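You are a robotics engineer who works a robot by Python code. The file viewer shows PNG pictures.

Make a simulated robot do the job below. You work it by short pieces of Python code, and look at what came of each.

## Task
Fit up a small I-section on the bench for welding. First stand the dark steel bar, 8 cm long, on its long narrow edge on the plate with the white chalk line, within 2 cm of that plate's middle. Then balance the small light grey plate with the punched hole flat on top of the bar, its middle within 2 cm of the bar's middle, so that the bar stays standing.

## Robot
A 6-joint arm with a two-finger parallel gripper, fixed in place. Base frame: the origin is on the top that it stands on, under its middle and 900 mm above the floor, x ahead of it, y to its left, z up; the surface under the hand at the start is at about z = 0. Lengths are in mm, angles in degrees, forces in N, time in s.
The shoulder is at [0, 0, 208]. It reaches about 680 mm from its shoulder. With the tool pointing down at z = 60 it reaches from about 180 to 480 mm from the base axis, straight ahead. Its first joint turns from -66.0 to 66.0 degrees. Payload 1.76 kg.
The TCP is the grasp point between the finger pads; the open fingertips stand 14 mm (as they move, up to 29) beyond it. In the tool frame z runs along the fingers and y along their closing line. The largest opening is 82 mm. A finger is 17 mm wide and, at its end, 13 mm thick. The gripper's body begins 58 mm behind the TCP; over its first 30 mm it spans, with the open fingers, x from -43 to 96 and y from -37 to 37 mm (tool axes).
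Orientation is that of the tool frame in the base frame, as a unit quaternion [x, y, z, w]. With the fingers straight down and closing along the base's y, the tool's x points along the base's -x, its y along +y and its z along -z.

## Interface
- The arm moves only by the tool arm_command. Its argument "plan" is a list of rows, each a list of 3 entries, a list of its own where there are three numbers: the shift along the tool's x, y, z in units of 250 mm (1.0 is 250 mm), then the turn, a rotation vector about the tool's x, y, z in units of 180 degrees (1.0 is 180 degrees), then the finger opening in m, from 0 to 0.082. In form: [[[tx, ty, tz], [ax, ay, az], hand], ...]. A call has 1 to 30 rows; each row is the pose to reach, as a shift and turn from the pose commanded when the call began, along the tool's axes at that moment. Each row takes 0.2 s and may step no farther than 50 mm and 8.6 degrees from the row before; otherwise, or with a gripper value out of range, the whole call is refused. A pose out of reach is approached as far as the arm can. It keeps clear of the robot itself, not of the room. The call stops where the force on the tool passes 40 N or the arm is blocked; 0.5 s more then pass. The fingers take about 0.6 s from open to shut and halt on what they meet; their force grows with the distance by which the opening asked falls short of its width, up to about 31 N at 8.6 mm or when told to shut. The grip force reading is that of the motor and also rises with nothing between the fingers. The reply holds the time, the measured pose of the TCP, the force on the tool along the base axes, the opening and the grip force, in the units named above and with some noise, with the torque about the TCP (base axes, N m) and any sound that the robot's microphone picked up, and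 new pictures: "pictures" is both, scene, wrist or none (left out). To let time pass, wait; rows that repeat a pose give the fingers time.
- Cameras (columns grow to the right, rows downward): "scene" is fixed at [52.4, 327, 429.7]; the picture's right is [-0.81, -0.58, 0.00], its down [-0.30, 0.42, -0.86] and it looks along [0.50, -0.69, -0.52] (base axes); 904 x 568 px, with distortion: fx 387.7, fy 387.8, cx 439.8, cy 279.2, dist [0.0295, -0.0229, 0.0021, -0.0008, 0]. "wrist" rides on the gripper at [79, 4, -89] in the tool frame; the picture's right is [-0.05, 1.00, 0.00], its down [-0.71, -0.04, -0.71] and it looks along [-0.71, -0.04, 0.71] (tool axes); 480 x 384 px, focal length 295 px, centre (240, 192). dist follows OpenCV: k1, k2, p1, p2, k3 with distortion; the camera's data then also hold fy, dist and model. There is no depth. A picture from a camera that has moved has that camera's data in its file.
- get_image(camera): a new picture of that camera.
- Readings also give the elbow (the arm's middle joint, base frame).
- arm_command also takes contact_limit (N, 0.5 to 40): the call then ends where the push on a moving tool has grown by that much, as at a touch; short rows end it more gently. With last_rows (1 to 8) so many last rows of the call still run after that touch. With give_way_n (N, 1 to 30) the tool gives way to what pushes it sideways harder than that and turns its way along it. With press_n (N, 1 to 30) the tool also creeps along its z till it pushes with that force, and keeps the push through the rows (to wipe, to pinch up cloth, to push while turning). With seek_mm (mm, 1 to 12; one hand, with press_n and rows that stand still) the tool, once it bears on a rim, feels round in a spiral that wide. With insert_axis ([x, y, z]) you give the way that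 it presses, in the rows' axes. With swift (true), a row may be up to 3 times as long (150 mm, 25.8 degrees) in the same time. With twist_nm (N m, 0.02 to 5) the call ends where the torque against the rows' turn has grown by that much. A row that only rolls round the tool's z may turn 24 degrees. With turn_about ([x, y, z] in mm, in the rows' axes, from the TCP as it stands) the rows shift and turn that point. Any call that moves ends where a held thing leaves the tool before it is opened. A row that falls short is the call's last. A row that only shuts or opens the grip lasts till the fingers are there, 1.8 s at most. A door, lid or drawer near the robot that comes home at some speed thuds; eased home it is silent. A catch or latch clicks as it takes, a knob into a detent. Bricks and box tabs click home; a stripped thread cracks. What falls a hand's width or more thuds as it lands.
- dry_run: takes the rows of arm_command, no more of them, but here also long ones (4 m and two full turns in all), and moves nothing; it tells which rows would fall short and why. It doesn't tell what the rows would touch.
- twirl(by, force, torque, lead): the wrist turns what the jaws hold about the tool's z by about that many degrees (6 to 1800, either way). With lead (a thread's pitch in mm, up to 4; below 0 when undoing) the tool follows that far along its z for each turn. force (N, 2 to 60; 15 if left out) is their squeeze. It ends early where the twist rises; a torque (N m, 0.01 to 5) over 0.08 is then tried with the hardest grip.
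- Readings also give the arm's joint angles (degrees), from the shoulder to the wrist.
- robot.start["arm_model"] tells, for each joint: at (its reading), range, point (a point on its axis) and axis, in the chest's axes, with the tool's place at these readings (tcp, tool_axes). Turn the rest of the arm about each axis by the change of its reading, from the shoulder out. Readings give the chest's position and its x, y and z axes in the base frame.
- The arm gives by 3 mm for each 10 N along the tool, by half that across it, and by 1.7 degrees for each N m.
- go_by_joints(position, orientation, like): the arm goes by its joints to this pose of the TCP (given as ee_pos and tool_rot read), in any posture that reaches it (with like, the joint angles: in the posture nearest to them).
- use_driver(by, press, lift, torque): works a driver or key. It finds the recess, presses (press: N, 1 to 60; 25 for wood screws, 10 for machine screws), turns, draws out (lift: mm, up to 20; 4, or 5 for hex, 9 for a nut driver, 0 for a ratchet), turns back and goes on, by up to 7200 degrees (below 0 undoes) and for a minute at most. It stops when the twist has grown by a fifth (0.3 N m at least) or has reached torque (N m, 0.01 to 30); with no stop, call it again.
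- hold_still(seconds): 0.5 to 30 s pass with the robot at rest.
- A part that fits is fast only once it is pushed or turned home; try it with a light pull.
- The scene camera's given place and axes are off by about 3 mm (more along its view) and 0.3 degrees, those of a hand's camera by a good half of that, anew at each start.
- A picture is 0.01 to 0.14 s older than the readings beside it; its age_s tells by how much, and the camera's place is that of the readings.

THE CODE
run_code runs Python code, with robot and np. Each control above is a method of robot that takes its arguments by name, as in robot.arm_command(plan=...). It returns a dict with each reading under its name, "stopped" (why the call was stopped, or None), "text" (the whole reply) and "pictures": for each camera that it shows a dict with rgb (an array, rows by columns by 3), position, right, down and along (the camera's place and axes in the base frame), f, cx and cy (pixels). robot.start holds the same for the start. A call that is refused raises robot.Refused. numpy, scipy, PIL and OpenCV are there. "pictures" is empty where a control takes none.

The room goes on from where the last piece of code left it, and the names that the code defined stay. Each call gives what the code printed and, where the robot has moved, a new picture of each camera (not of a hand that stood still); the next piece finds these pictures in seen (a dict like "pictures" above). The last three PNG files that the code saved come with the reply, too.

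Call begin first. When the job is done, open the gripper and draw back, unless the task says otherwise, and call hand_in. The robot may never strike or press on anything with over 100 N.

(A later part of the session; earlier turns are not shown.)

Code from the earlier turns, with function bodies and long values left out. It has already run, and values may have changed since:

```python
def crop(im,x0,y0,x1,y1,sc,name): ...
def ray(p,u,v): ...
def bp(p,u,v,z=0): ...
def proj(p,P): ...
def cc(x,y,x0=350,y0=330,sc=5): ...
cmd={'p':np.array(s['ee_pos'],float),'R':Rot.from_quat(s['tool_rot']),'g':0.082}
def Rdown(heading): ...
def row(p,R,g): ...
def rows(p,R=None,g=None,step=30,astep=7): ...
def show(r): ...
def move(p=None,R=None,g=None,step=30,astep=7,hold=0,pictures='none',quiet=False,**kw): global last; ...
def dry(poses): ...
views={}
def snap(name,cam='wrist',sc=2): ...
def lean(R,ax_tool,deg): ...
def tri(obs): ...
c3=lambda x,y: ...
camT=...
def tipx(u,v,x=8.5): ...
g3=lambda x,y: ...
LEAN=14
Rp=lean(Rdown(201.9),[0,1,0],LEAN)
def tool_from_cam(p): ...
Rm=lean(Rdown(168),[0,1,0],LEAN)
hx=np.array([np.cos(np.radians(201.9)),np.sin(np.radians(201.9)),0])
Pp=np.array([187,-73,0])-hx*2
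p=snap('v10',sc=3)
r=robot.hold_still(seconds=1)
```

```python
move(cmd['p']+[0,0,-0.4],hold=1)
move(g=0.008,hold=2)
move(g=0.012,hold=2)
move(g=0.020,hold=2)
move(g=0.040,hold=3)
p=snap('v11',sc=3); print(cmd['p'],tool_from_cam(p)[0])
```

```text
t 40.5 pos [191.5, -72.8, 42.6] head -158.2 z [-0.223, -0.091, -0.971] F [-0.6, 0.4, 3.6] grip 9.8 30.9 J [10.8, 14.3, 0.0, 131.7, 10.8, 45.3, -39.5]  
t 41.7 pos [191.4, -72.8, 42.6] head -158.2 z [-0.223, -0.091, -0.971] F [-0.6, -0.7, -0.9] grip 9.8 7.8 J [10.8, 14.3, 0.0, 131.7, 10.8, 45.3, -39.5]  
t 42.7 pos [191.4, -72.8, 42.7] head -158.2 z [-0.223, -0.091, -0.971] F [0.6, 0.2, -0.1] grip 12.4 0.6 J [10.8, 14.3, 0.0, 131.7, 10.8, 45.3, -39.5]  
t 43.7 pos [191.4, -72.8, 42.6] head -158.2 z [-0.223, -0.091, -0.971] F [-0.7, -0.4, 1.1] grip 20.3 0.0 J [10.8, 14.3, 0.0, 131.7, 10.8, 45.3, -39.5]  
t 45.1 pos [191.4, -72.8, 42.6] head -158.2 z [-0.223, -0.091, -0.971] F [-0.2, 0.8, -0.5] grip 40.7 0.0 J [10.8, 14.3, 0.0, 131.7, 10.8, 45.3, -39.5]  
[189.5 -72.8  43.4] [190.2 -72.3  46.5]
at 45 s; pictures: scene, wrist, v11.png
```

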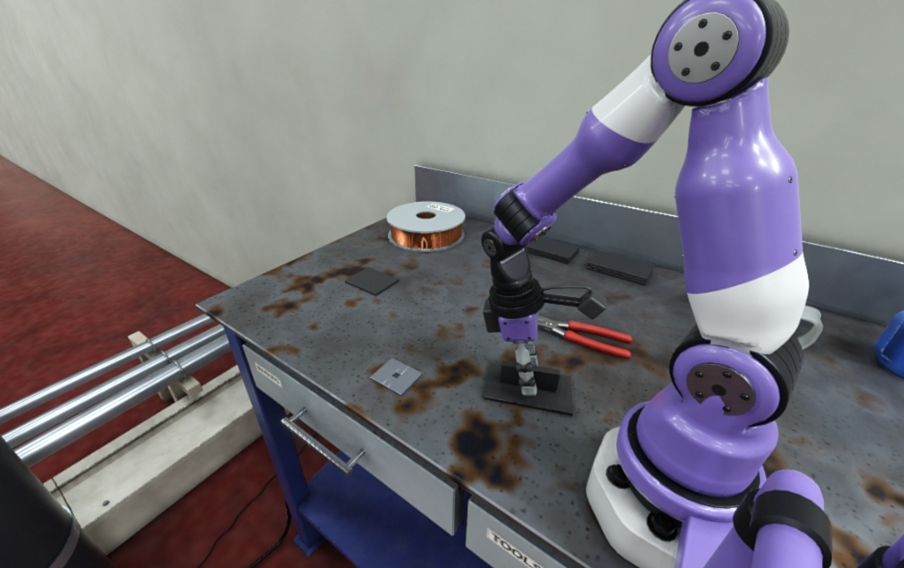

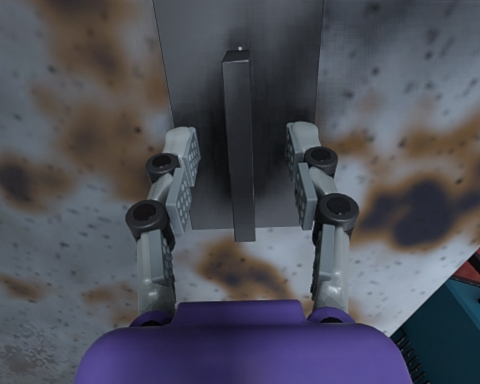

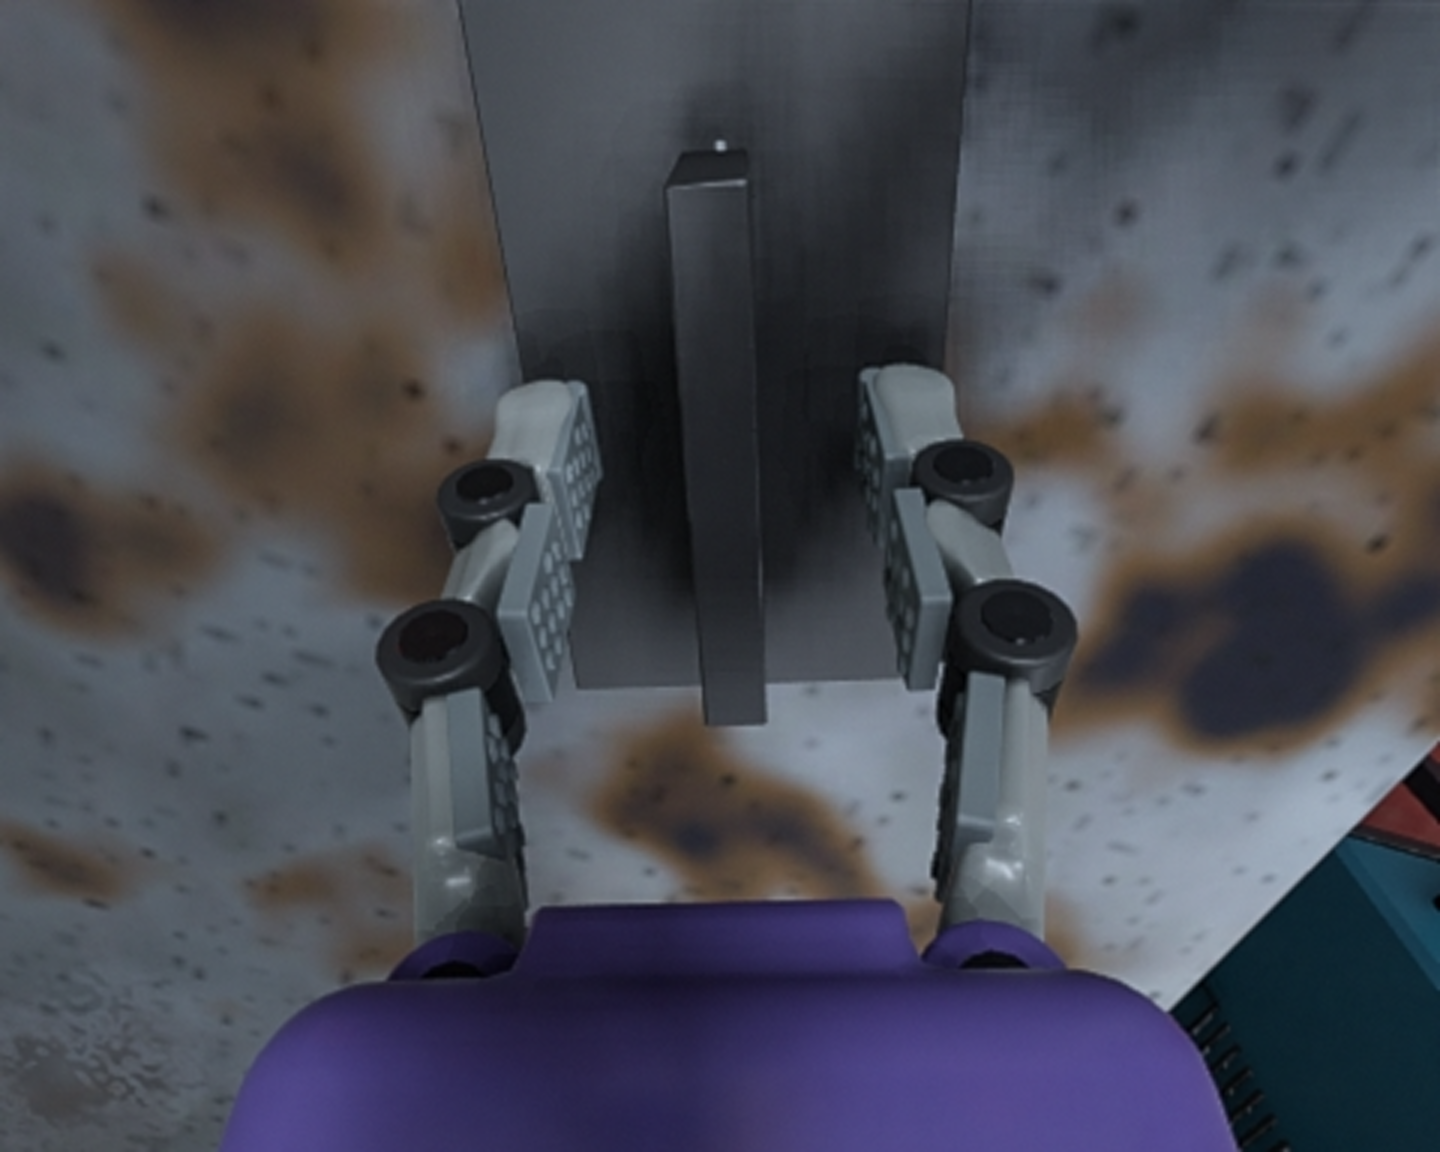

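```python
move(cmd['p']+[0,0,50],step=8)
Rt=Rdown(201.9)
dry([([188,-72.5,100],Rt),([188,-72.5,80],Rt),([188,-72.5,58],Rt)])
move([188,-72.5,95],Rt,g=0.05,step=10,astep=4,hold=3)
p=snap('v12',sc=3); print(cmd['p'],tool_from_cam(p)[0])
move([188,-72.5,80],Rt,step=5,hold=3)
p=snap('v13',sc=3); print(cmd['p'],tool_from_cam(p)[0])
```

```text
t 46.9 pos [190.1, -72.1, 92.4] head -158.2 z [-0.221, -0.091, -0.971] F [-0.6, -0.5, 0.2] grip 40.7 0.0 J [10.2, 4.6, 0.0, 129.2, 13.9, 57.3, -42.9]  
every row is in reach
t 48.4 pos [190.3, -72.2, 96.0] head -158.1 z [-0.004, -0.001, -1.0] F [0.2, 0.7, -0.1] grip 50.0 0.1 J [20.9, -5.8, 0.0, 138.2, 0.2, 47.8, -42.9]  
[188.  -72.5  95. ] [188.4 -71.4  96. ]
t 49.7 pos [188.4, -73.5, 80.8] head -158.1 z [-0.006, -0.003, -1.0] F [-0.6, 0.6, 0.2] grip 50.0 0.0 J [20.8, -2.8, 0.0, 139.5, 0.3, 43.6, -42.9]  
[188.  -72.5  80. ] [187.5 -71.9  80.6]
at 50 s; pictures: scene, wrist, v12.png, v13.png
```

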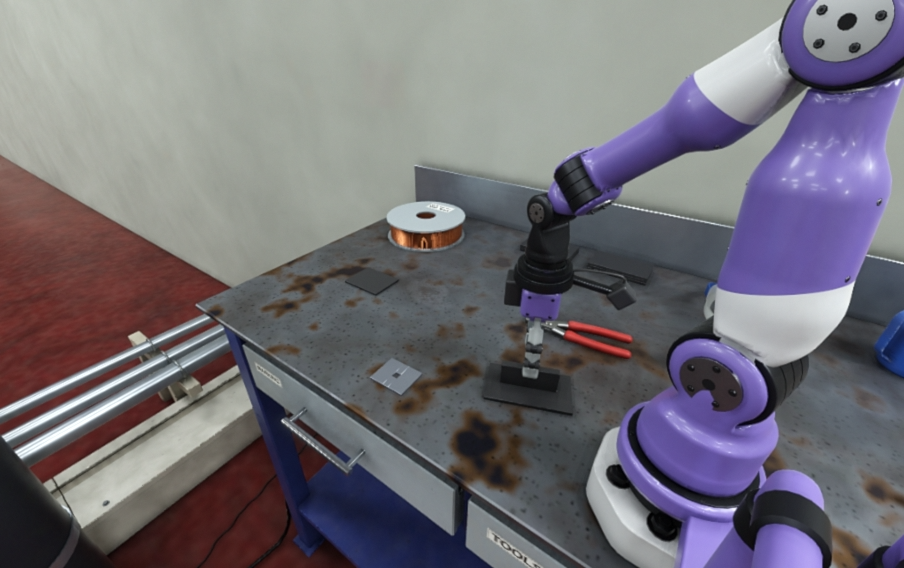

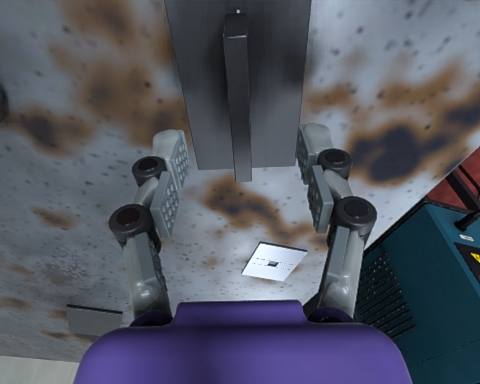

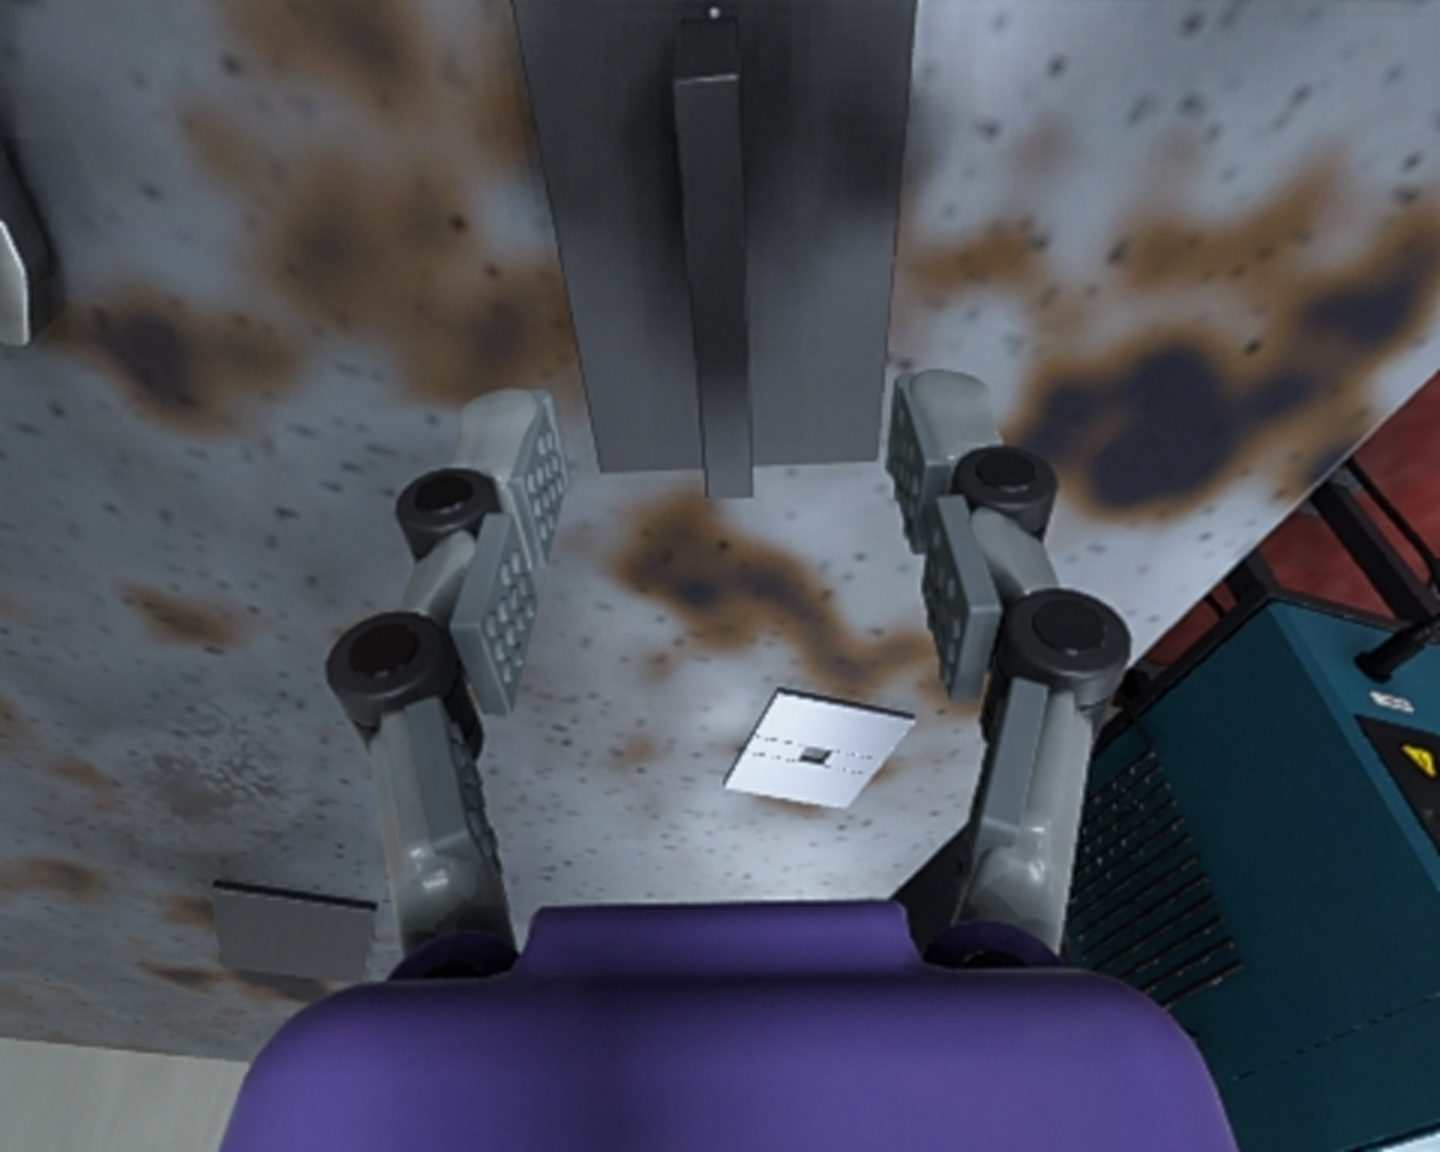

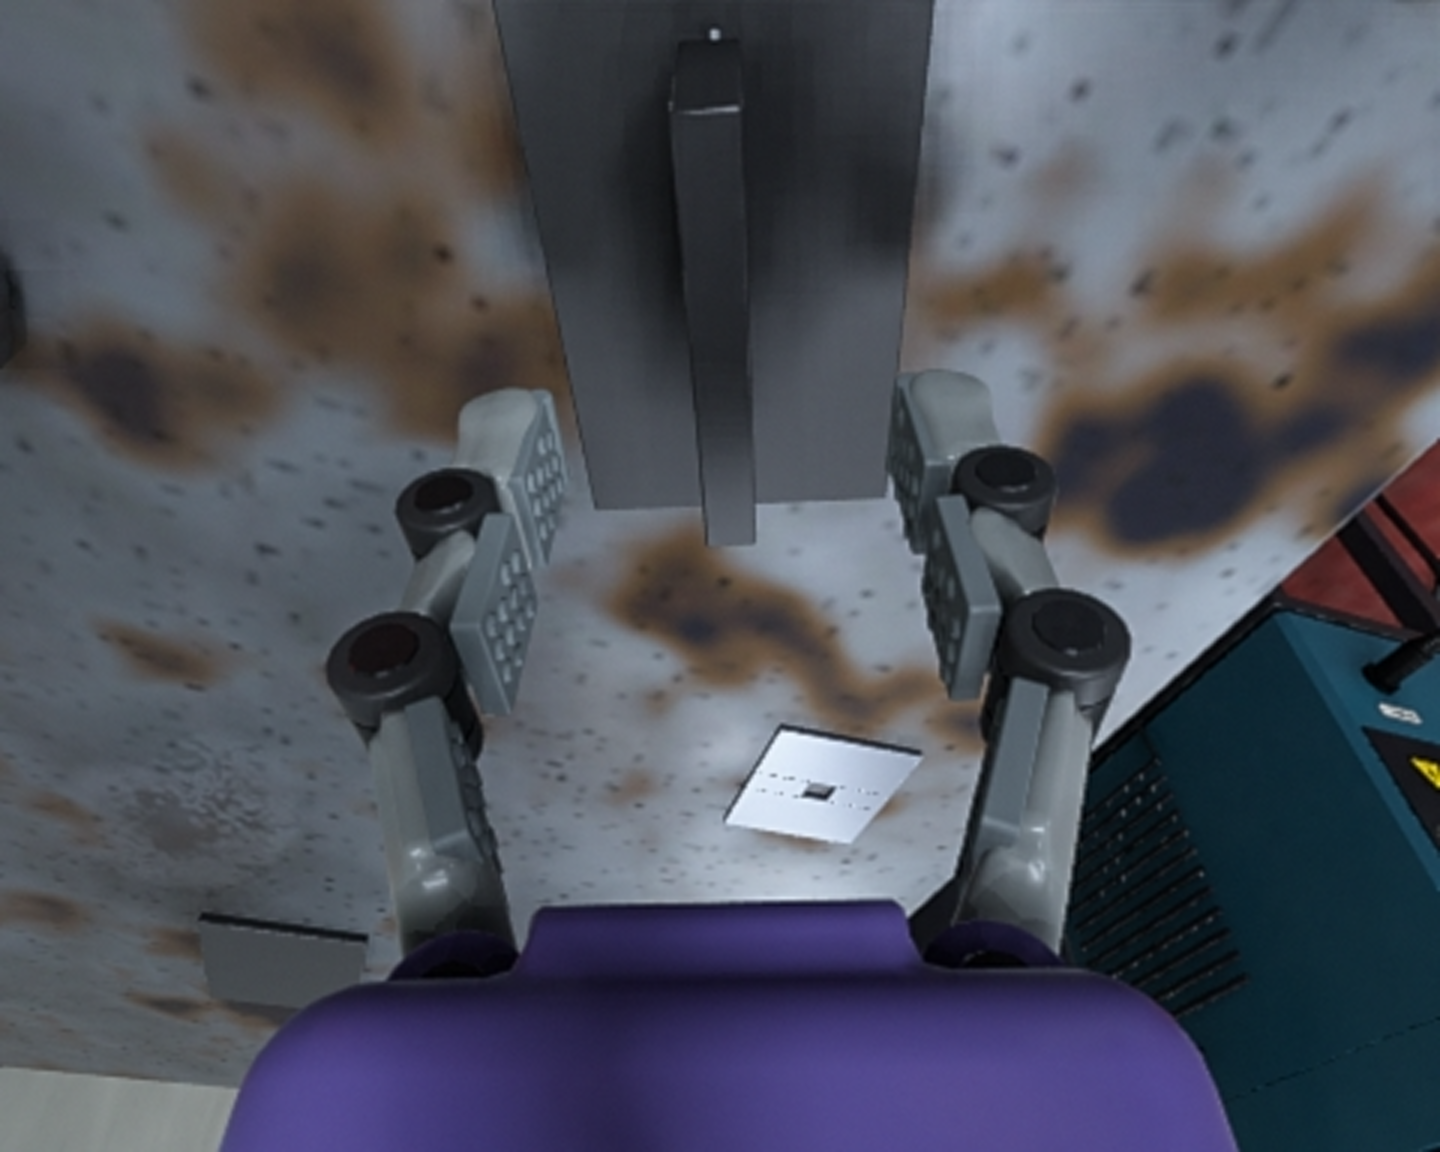

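```python
for nm,Q in (('v12',[(675,80),(738,75),(752,496),(707,497)]),('v13',[(671,111),(741,107),(756,543),(707,545)])):
    P=np.array([bp(views[nm],*c3(*q),39) for q in Q]); tp,tR=tool_from_cam(views[nm]); print(P.mean(0),np.linalg.norm(P-np.roll(P,1,0),axis=1),np.degrees(np.arctan2(*((P[0]+P[1]-P[2]-P[3])[1::-1]))),((P-tp)@tR).mean(0))
move([188,-72.5,110],step=10)
Rs=Rdown(181.1)
move([356.5,21,75],Rs,g=0.060,step=25)
move([356.5,21,38],step=10,hold=3)
p=snap('v14',sc=3); print(cmd['p'],tool_from_cam(p)[0])
```

```text
[190.  -71.3  39. ] [80.7  9.4 81.1  9.6] -158.40582193311567 [-1.7 -0.5 57. ]
[188.5 -71.8  39. ] [80.7  9.6 80.7  9.8] -158.17635026857937 [-1.2 -0.3 41.5]
t 50.8 pos [189.3, -71.3, 110.5] head -158.1 z [-0.004, -0.001, -1.0] F [0.2, 0.7, 0.2] grip 50.0 0.1 J [20.6, -8.3, 0.0, 136.6, 0.3, 51.9, -42.7]  
t 52.8 pos [359.4, 18.8, 75.1] head -178.9 z [-0.006, -0.0, -1.0] F [-0.1, -0.5, -0.1] grip 60.5 0.2 J [-3.1, 31.5, 0.0, 93.2, 0.0, 55.7, 1.8]  
t 54.3 pos [358.6, 19.6, 39.2] head -178.7 z [-0.002, 0.002, -1.0] F [0.2, 0.4, 0.3] grip 60.5 0.2 J [-3.1, 36.1, 0.0, 95.3, -0.1, 48.8, 1.9]  
[356.5  21.   38. ] [357.5  21.6  39.4]
at 54 s; pictures: scene, wrist, v14.png
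```

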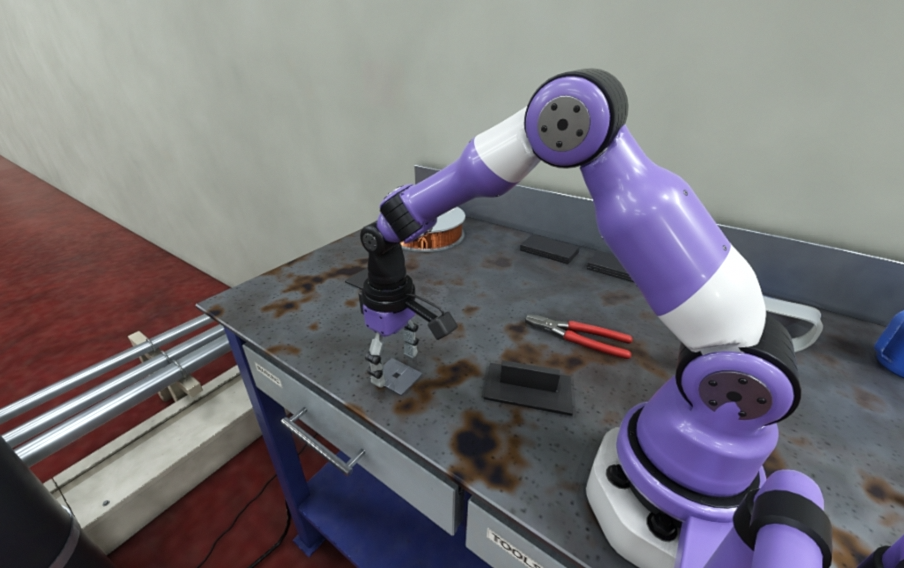

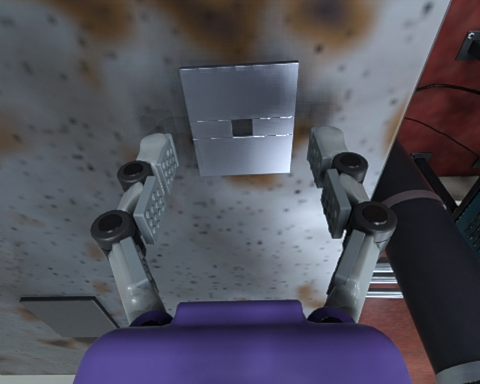

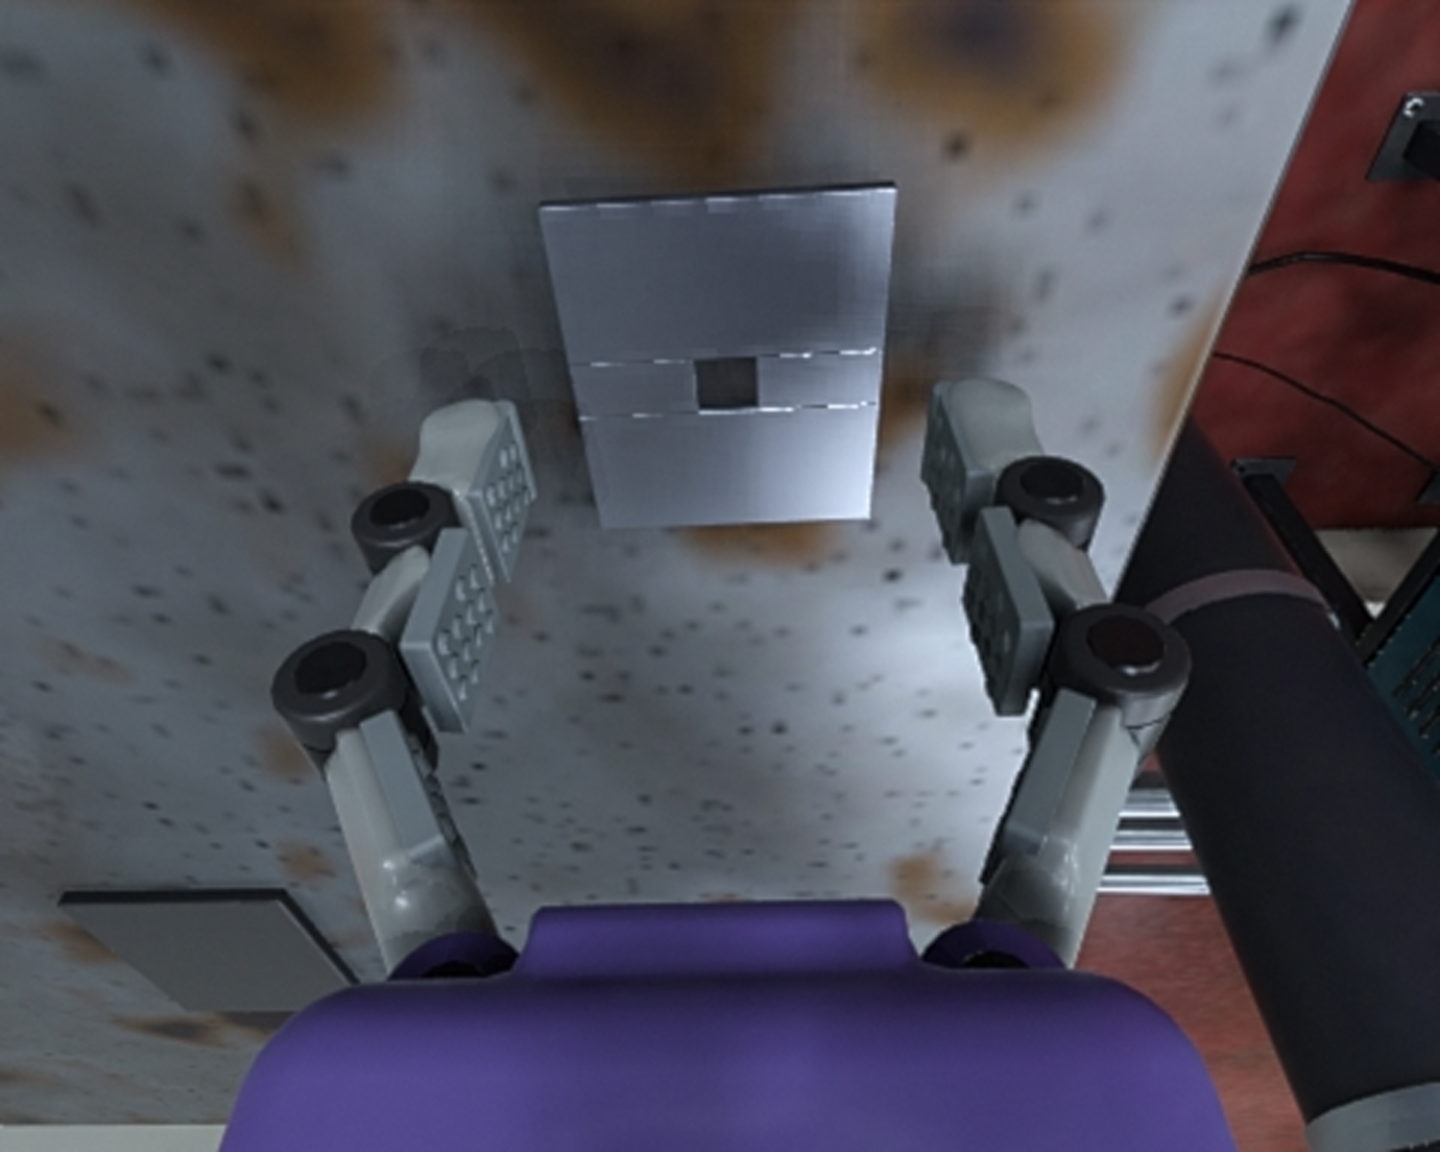

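```python
def rect_tool(Q,L,W):
    # Q: near-left, near-right, far-right, far-left (3x picture); level plane assumed; depth from known size
    D=np.array([ray(camT,*c3(*q)) for q in Q]); o=camT['position']
    P=o+D*((30-o[2])/D[:,2])[:,None]
    sd=np.linalg.norm(P-np.roll(P,-1,0),axis=1)
    k=(2*L+2*W)/sd.sum(); P=o+(P-o)*k
    a=(P[0]+P[1]-P[2]-P[3]); b=(P[1]+P[2]-P[0]-P[3])
    print('centre',P.mean(0),'sides',sd*k,'yaw',np.degrees(np.arctan2(a[1],a[0])),np.degrees(np.arctan2(-b[0],b[1])))
    return P
P=rect_tool([(540,208),(896,189),(870,518),(603,528)],60,50)
move(g=0.057,hold=3)
move([356.5,21,29],step=3,hold=1)
r=move([356.5,21,17],step=0.5,contact_limit=3)
cmd['R']=Rs
r=robot.hold_still(seconds=1); show(r); print(r['torque'])
p=snap('v15',sc=3); print(cmd['p'],tool_from_cam(p)[0])
```

```text
centre [-0.6  0.8 35.3] sides [49.6 60.3 50.  60.2] yaw -0.08626342453964035 0.1452944240720307
t 55.3 pos [358.6, 19.6, 39.2] head -178.7 z [-0.002, 0.002, -1.0] F [-0.5, 0.2, 0.8] grip 57.3 0.0 J [-3.1, 36.1, 0.0, 95.3, -0.1, 48.8, 1.9]  
t 56.2 pos [357.0, 20.9, 28.4] head -178.7 z [-0.004, 0.002, -1.0] F [-1.2, 0.6, 0.0] grip 57.3 0.1 J [-3.4, 37.5, 0.0, 95.8, -0.1, 47.0, 2.2]  
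time: 59.3
ee_pos: [357.1, 21.2, 25.1]
tool_rot: [-0.011, 1.0, 0.0, -0.001]
force: [0.4, -0.5, -0.3]
torque: [-0.03, 0.0, 0.01]
grip_width: 57.3
grip_force: 0.1
joint angles: [-3.4, 38.1, 0.0, 95.9, -0.1, 46.2, 2.1]
elbow: [163.8, 8.3, 374.4]
joints allow a turn about the tool's z of: [170.0, -170.0]
chest position: [0.7, -0.5, 208.1]
chest axes: [[1.0, 0.0, 0.0], [0.0, 1.0, 0.0], [0.0, 0.0, 1.0]]
stopped in row 13: the force on the tool changed by as much as was asked; the commanded pose now lies on the row's line, as far along as the tool got
t 59.3 pos [357.1, 21.2, 25.1] head -178.7 z [-0.002, -0.0, -1.0] F [0.4, -0.5, -0.3] grip 57.3 0.1 J [-3.4, 38.1, 0.0, 95.9, -0.1, 46.2, 2.1] STOP stopped in row 13: the force on the tool changed by as much as was asked; the commanded pose now lies on the row's line, as far along as the tool got
t 60.3 pos [357.2, 21.2, 25.1] head -178.7 z [-0.002, -0.0, -1.0] F [0.8, 0.6, -0.2] grip 57.3 0.1 J [-3.4, 38.1, 0.0, 95.9, -0.1, 46.2, 2.1]  
[-0.03, -0.01, -0.01]
[357.1  21.2  25.1] [356.7  21.4  23. ]
at 60 s; pictures: scene, wrist, v15.png
```

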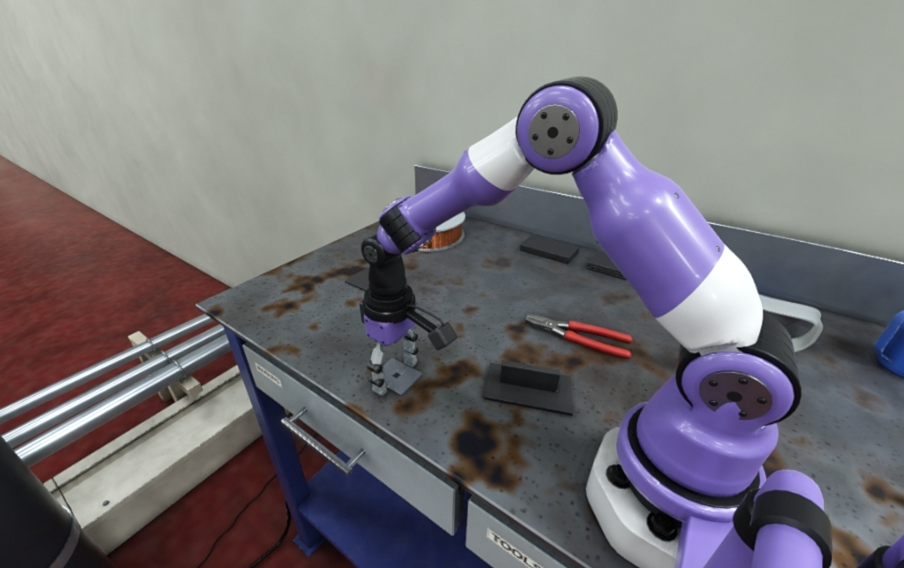

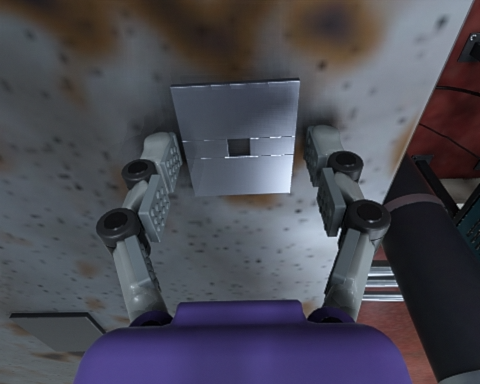

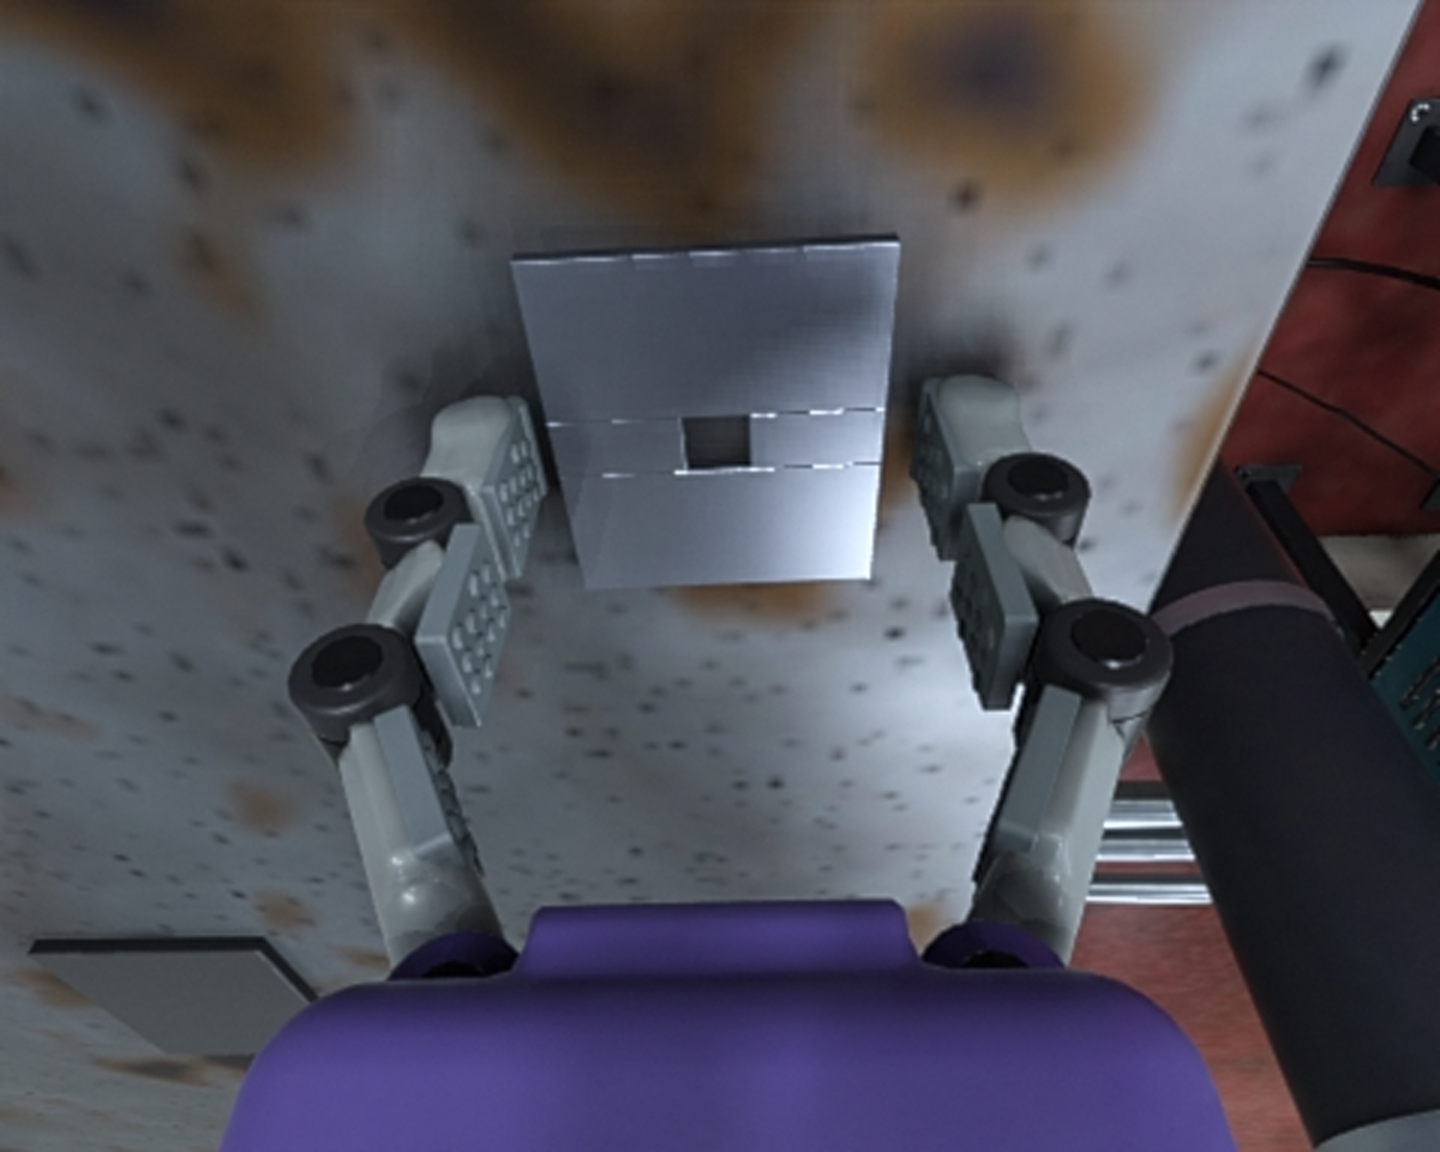

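```python
P=rect_tool([(511,262),(899,241),(871,578),(586,589)],60,50)
c=P.mean(0)
move(cmd['p']+cmd['R'].apply([c[0]*0.5,c[1]-0.3,0])+[0,0,1.4],hold=2)
move(g=0.053,hold=2)
r=robot.hold_still(seconds=0.6); print(r['force'],r['torque'])
p=snap('v16',sc=3)
```

```text
centre [-1.  -0.8 20. ] sides [49.5 60.3 50.  60.2] yaw -0.12120728059445139 -0.09185040774291559
t 61.0 pos [357.0, 21.3, 25.6] head -178.7 z [-0.002, 0.002, -1.0] F [0.4, 0.7, 0.0] grip 57.3 0.0 J [-3.2, 38.1, 0.0, 95.7, -0.1, 46.5, 2.0]  
t 62.0 pos [357.0, 21.4, 25.7] head -178.7 z [-0.002, 0.002, -1.0] F [-0.2, -0.4, 0.0] grip 53.2 0.0 J [-3.2, 38.1, 0.0, 95.7, -0.1, 46.5, 2.0]  
[-0.1, -0.1, 1.0] [-0.04, 0.0, 0.01]
at 63 s; pictures: scene, wrist, v16.png
```

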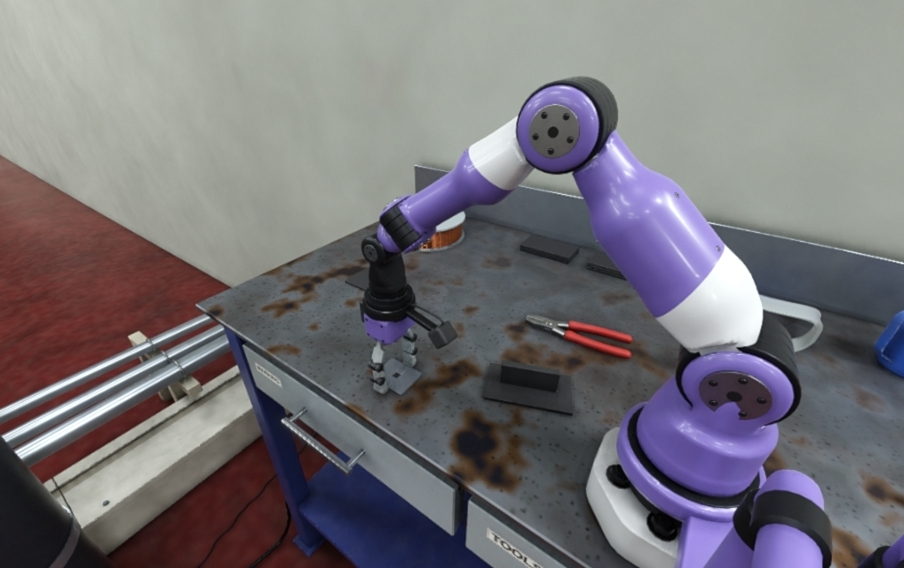

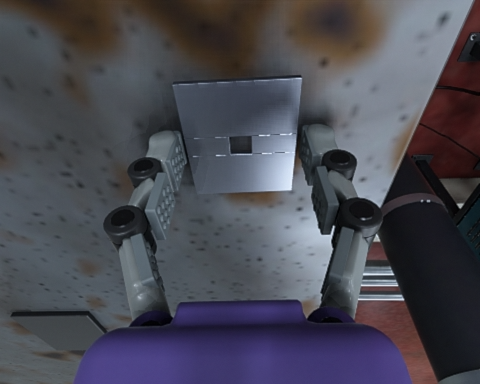

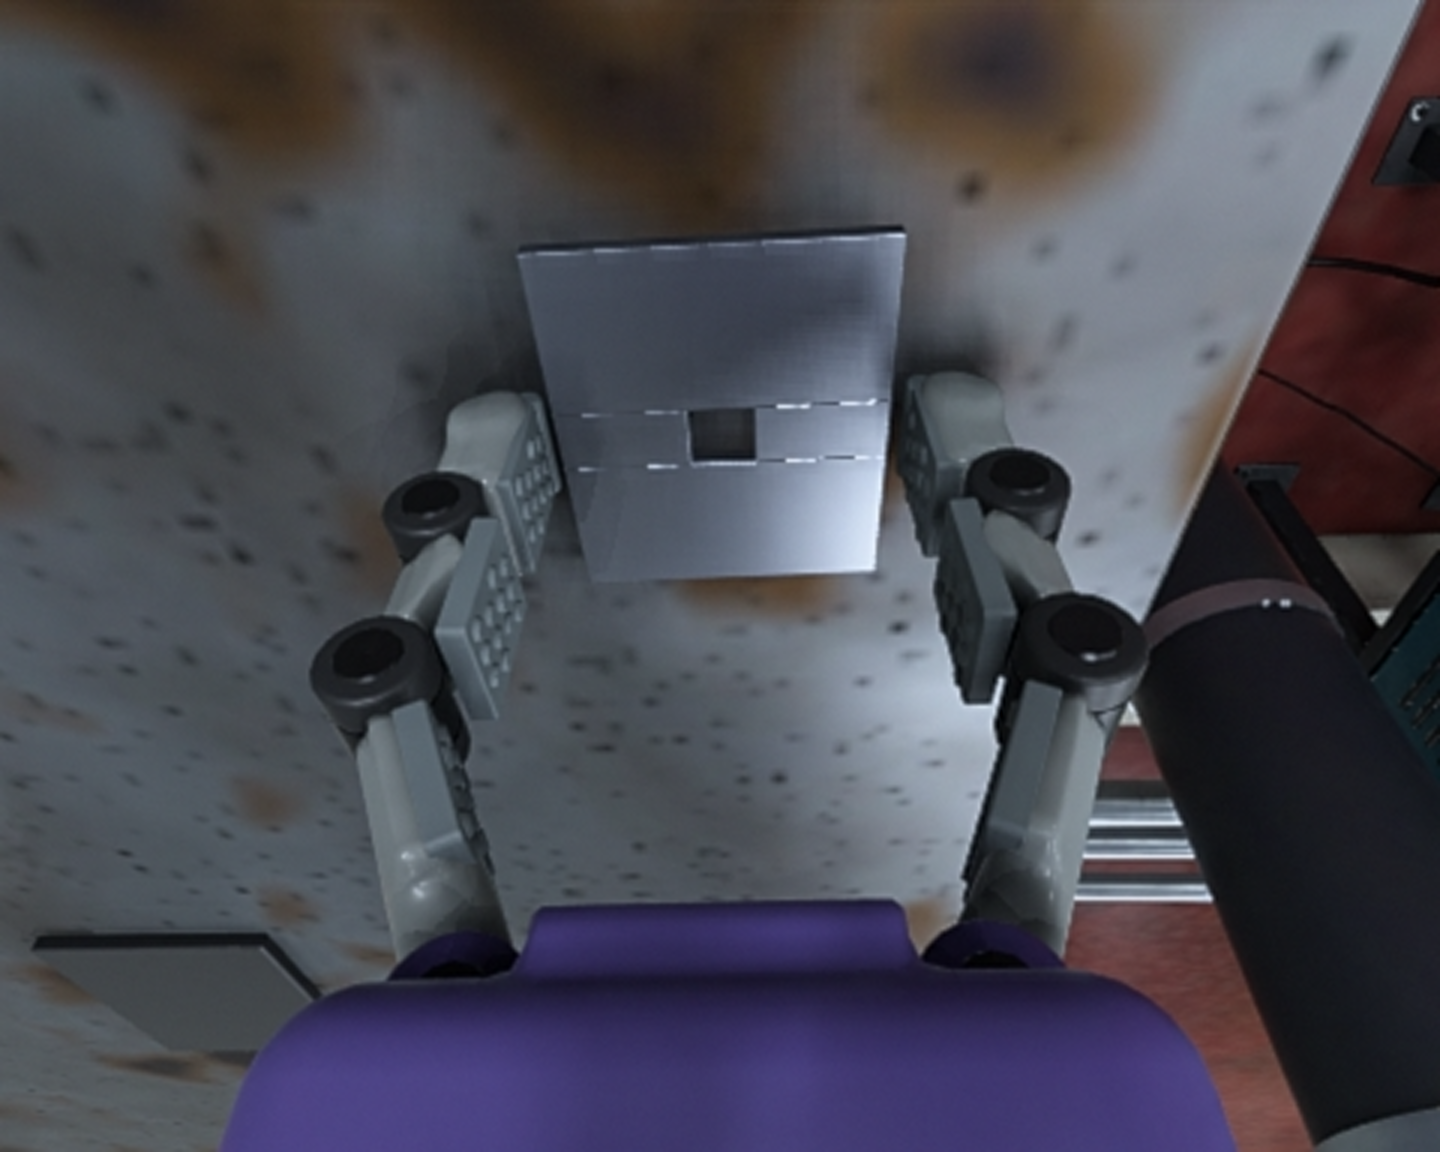

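```python
P=rect_tool([(517,254),(905,233),(876,570),(592,583)],60,50)
move(g=0.0495,hold=2)
move(g=0.0445,hold=3)
r=robot.hold_still(seconds=0.6); print(r['force'],r['torque'],r['grip_width'],r['grip_force'])
snap('v17',sc=3)
move(cmd['p']+[0,0,8],step=1.5,hold=2)
r=robot.hold_still(seconds=1.5); print(r['force'],r['torque'],r['grip_width'],r['grip_force'])
p=snap('v18',sc=3)
```

```text
centre [-0.5  0.  21.1] sides [49.7 60.  50.  60.4] yaw -0.2991007739006801 -0.3598750642018943
t 63.4 pos [358.6, 19.8, 26.2] head -178.7 z [-0.002, -0.0, -1.0] F [-0.4, 0.2, 2.9] grip 50.2 2.1 J [-3.2, 38.0, 0.0, 95.7, -0.1, 46.5, 2.0]  
t 64.6 pos [358.5, 19.8, 26.2] head -178.7 z [-0.002, -0.0, -1.0] F [0.5, -0.8, 0.4] grip 50.2 17.6 J [-3.2, 38.0, 0.0, 95.7, -0.1, 46.5, 2.0]  
[-0.7, -0.4, 0.2] [0.0, 0.01, 0.03] 50.2 18.3
t 66.9 pos [358.3, 20.3, 33.5] head -178.7 z [-0.002, -0.0, -1.0] F [-0.1, -0.5, -0.7] grip 50.2 18.0 J [-3.3, 36.8, 0.0, 95.5, -0.1, 47.9, 2.1]  
[-0.6, -0.1, -0.8] [0.01, -0.03, -0.01] 50.2 17.7
at 68 s; pictures: scene, wrist, v17.png, v18.png
```

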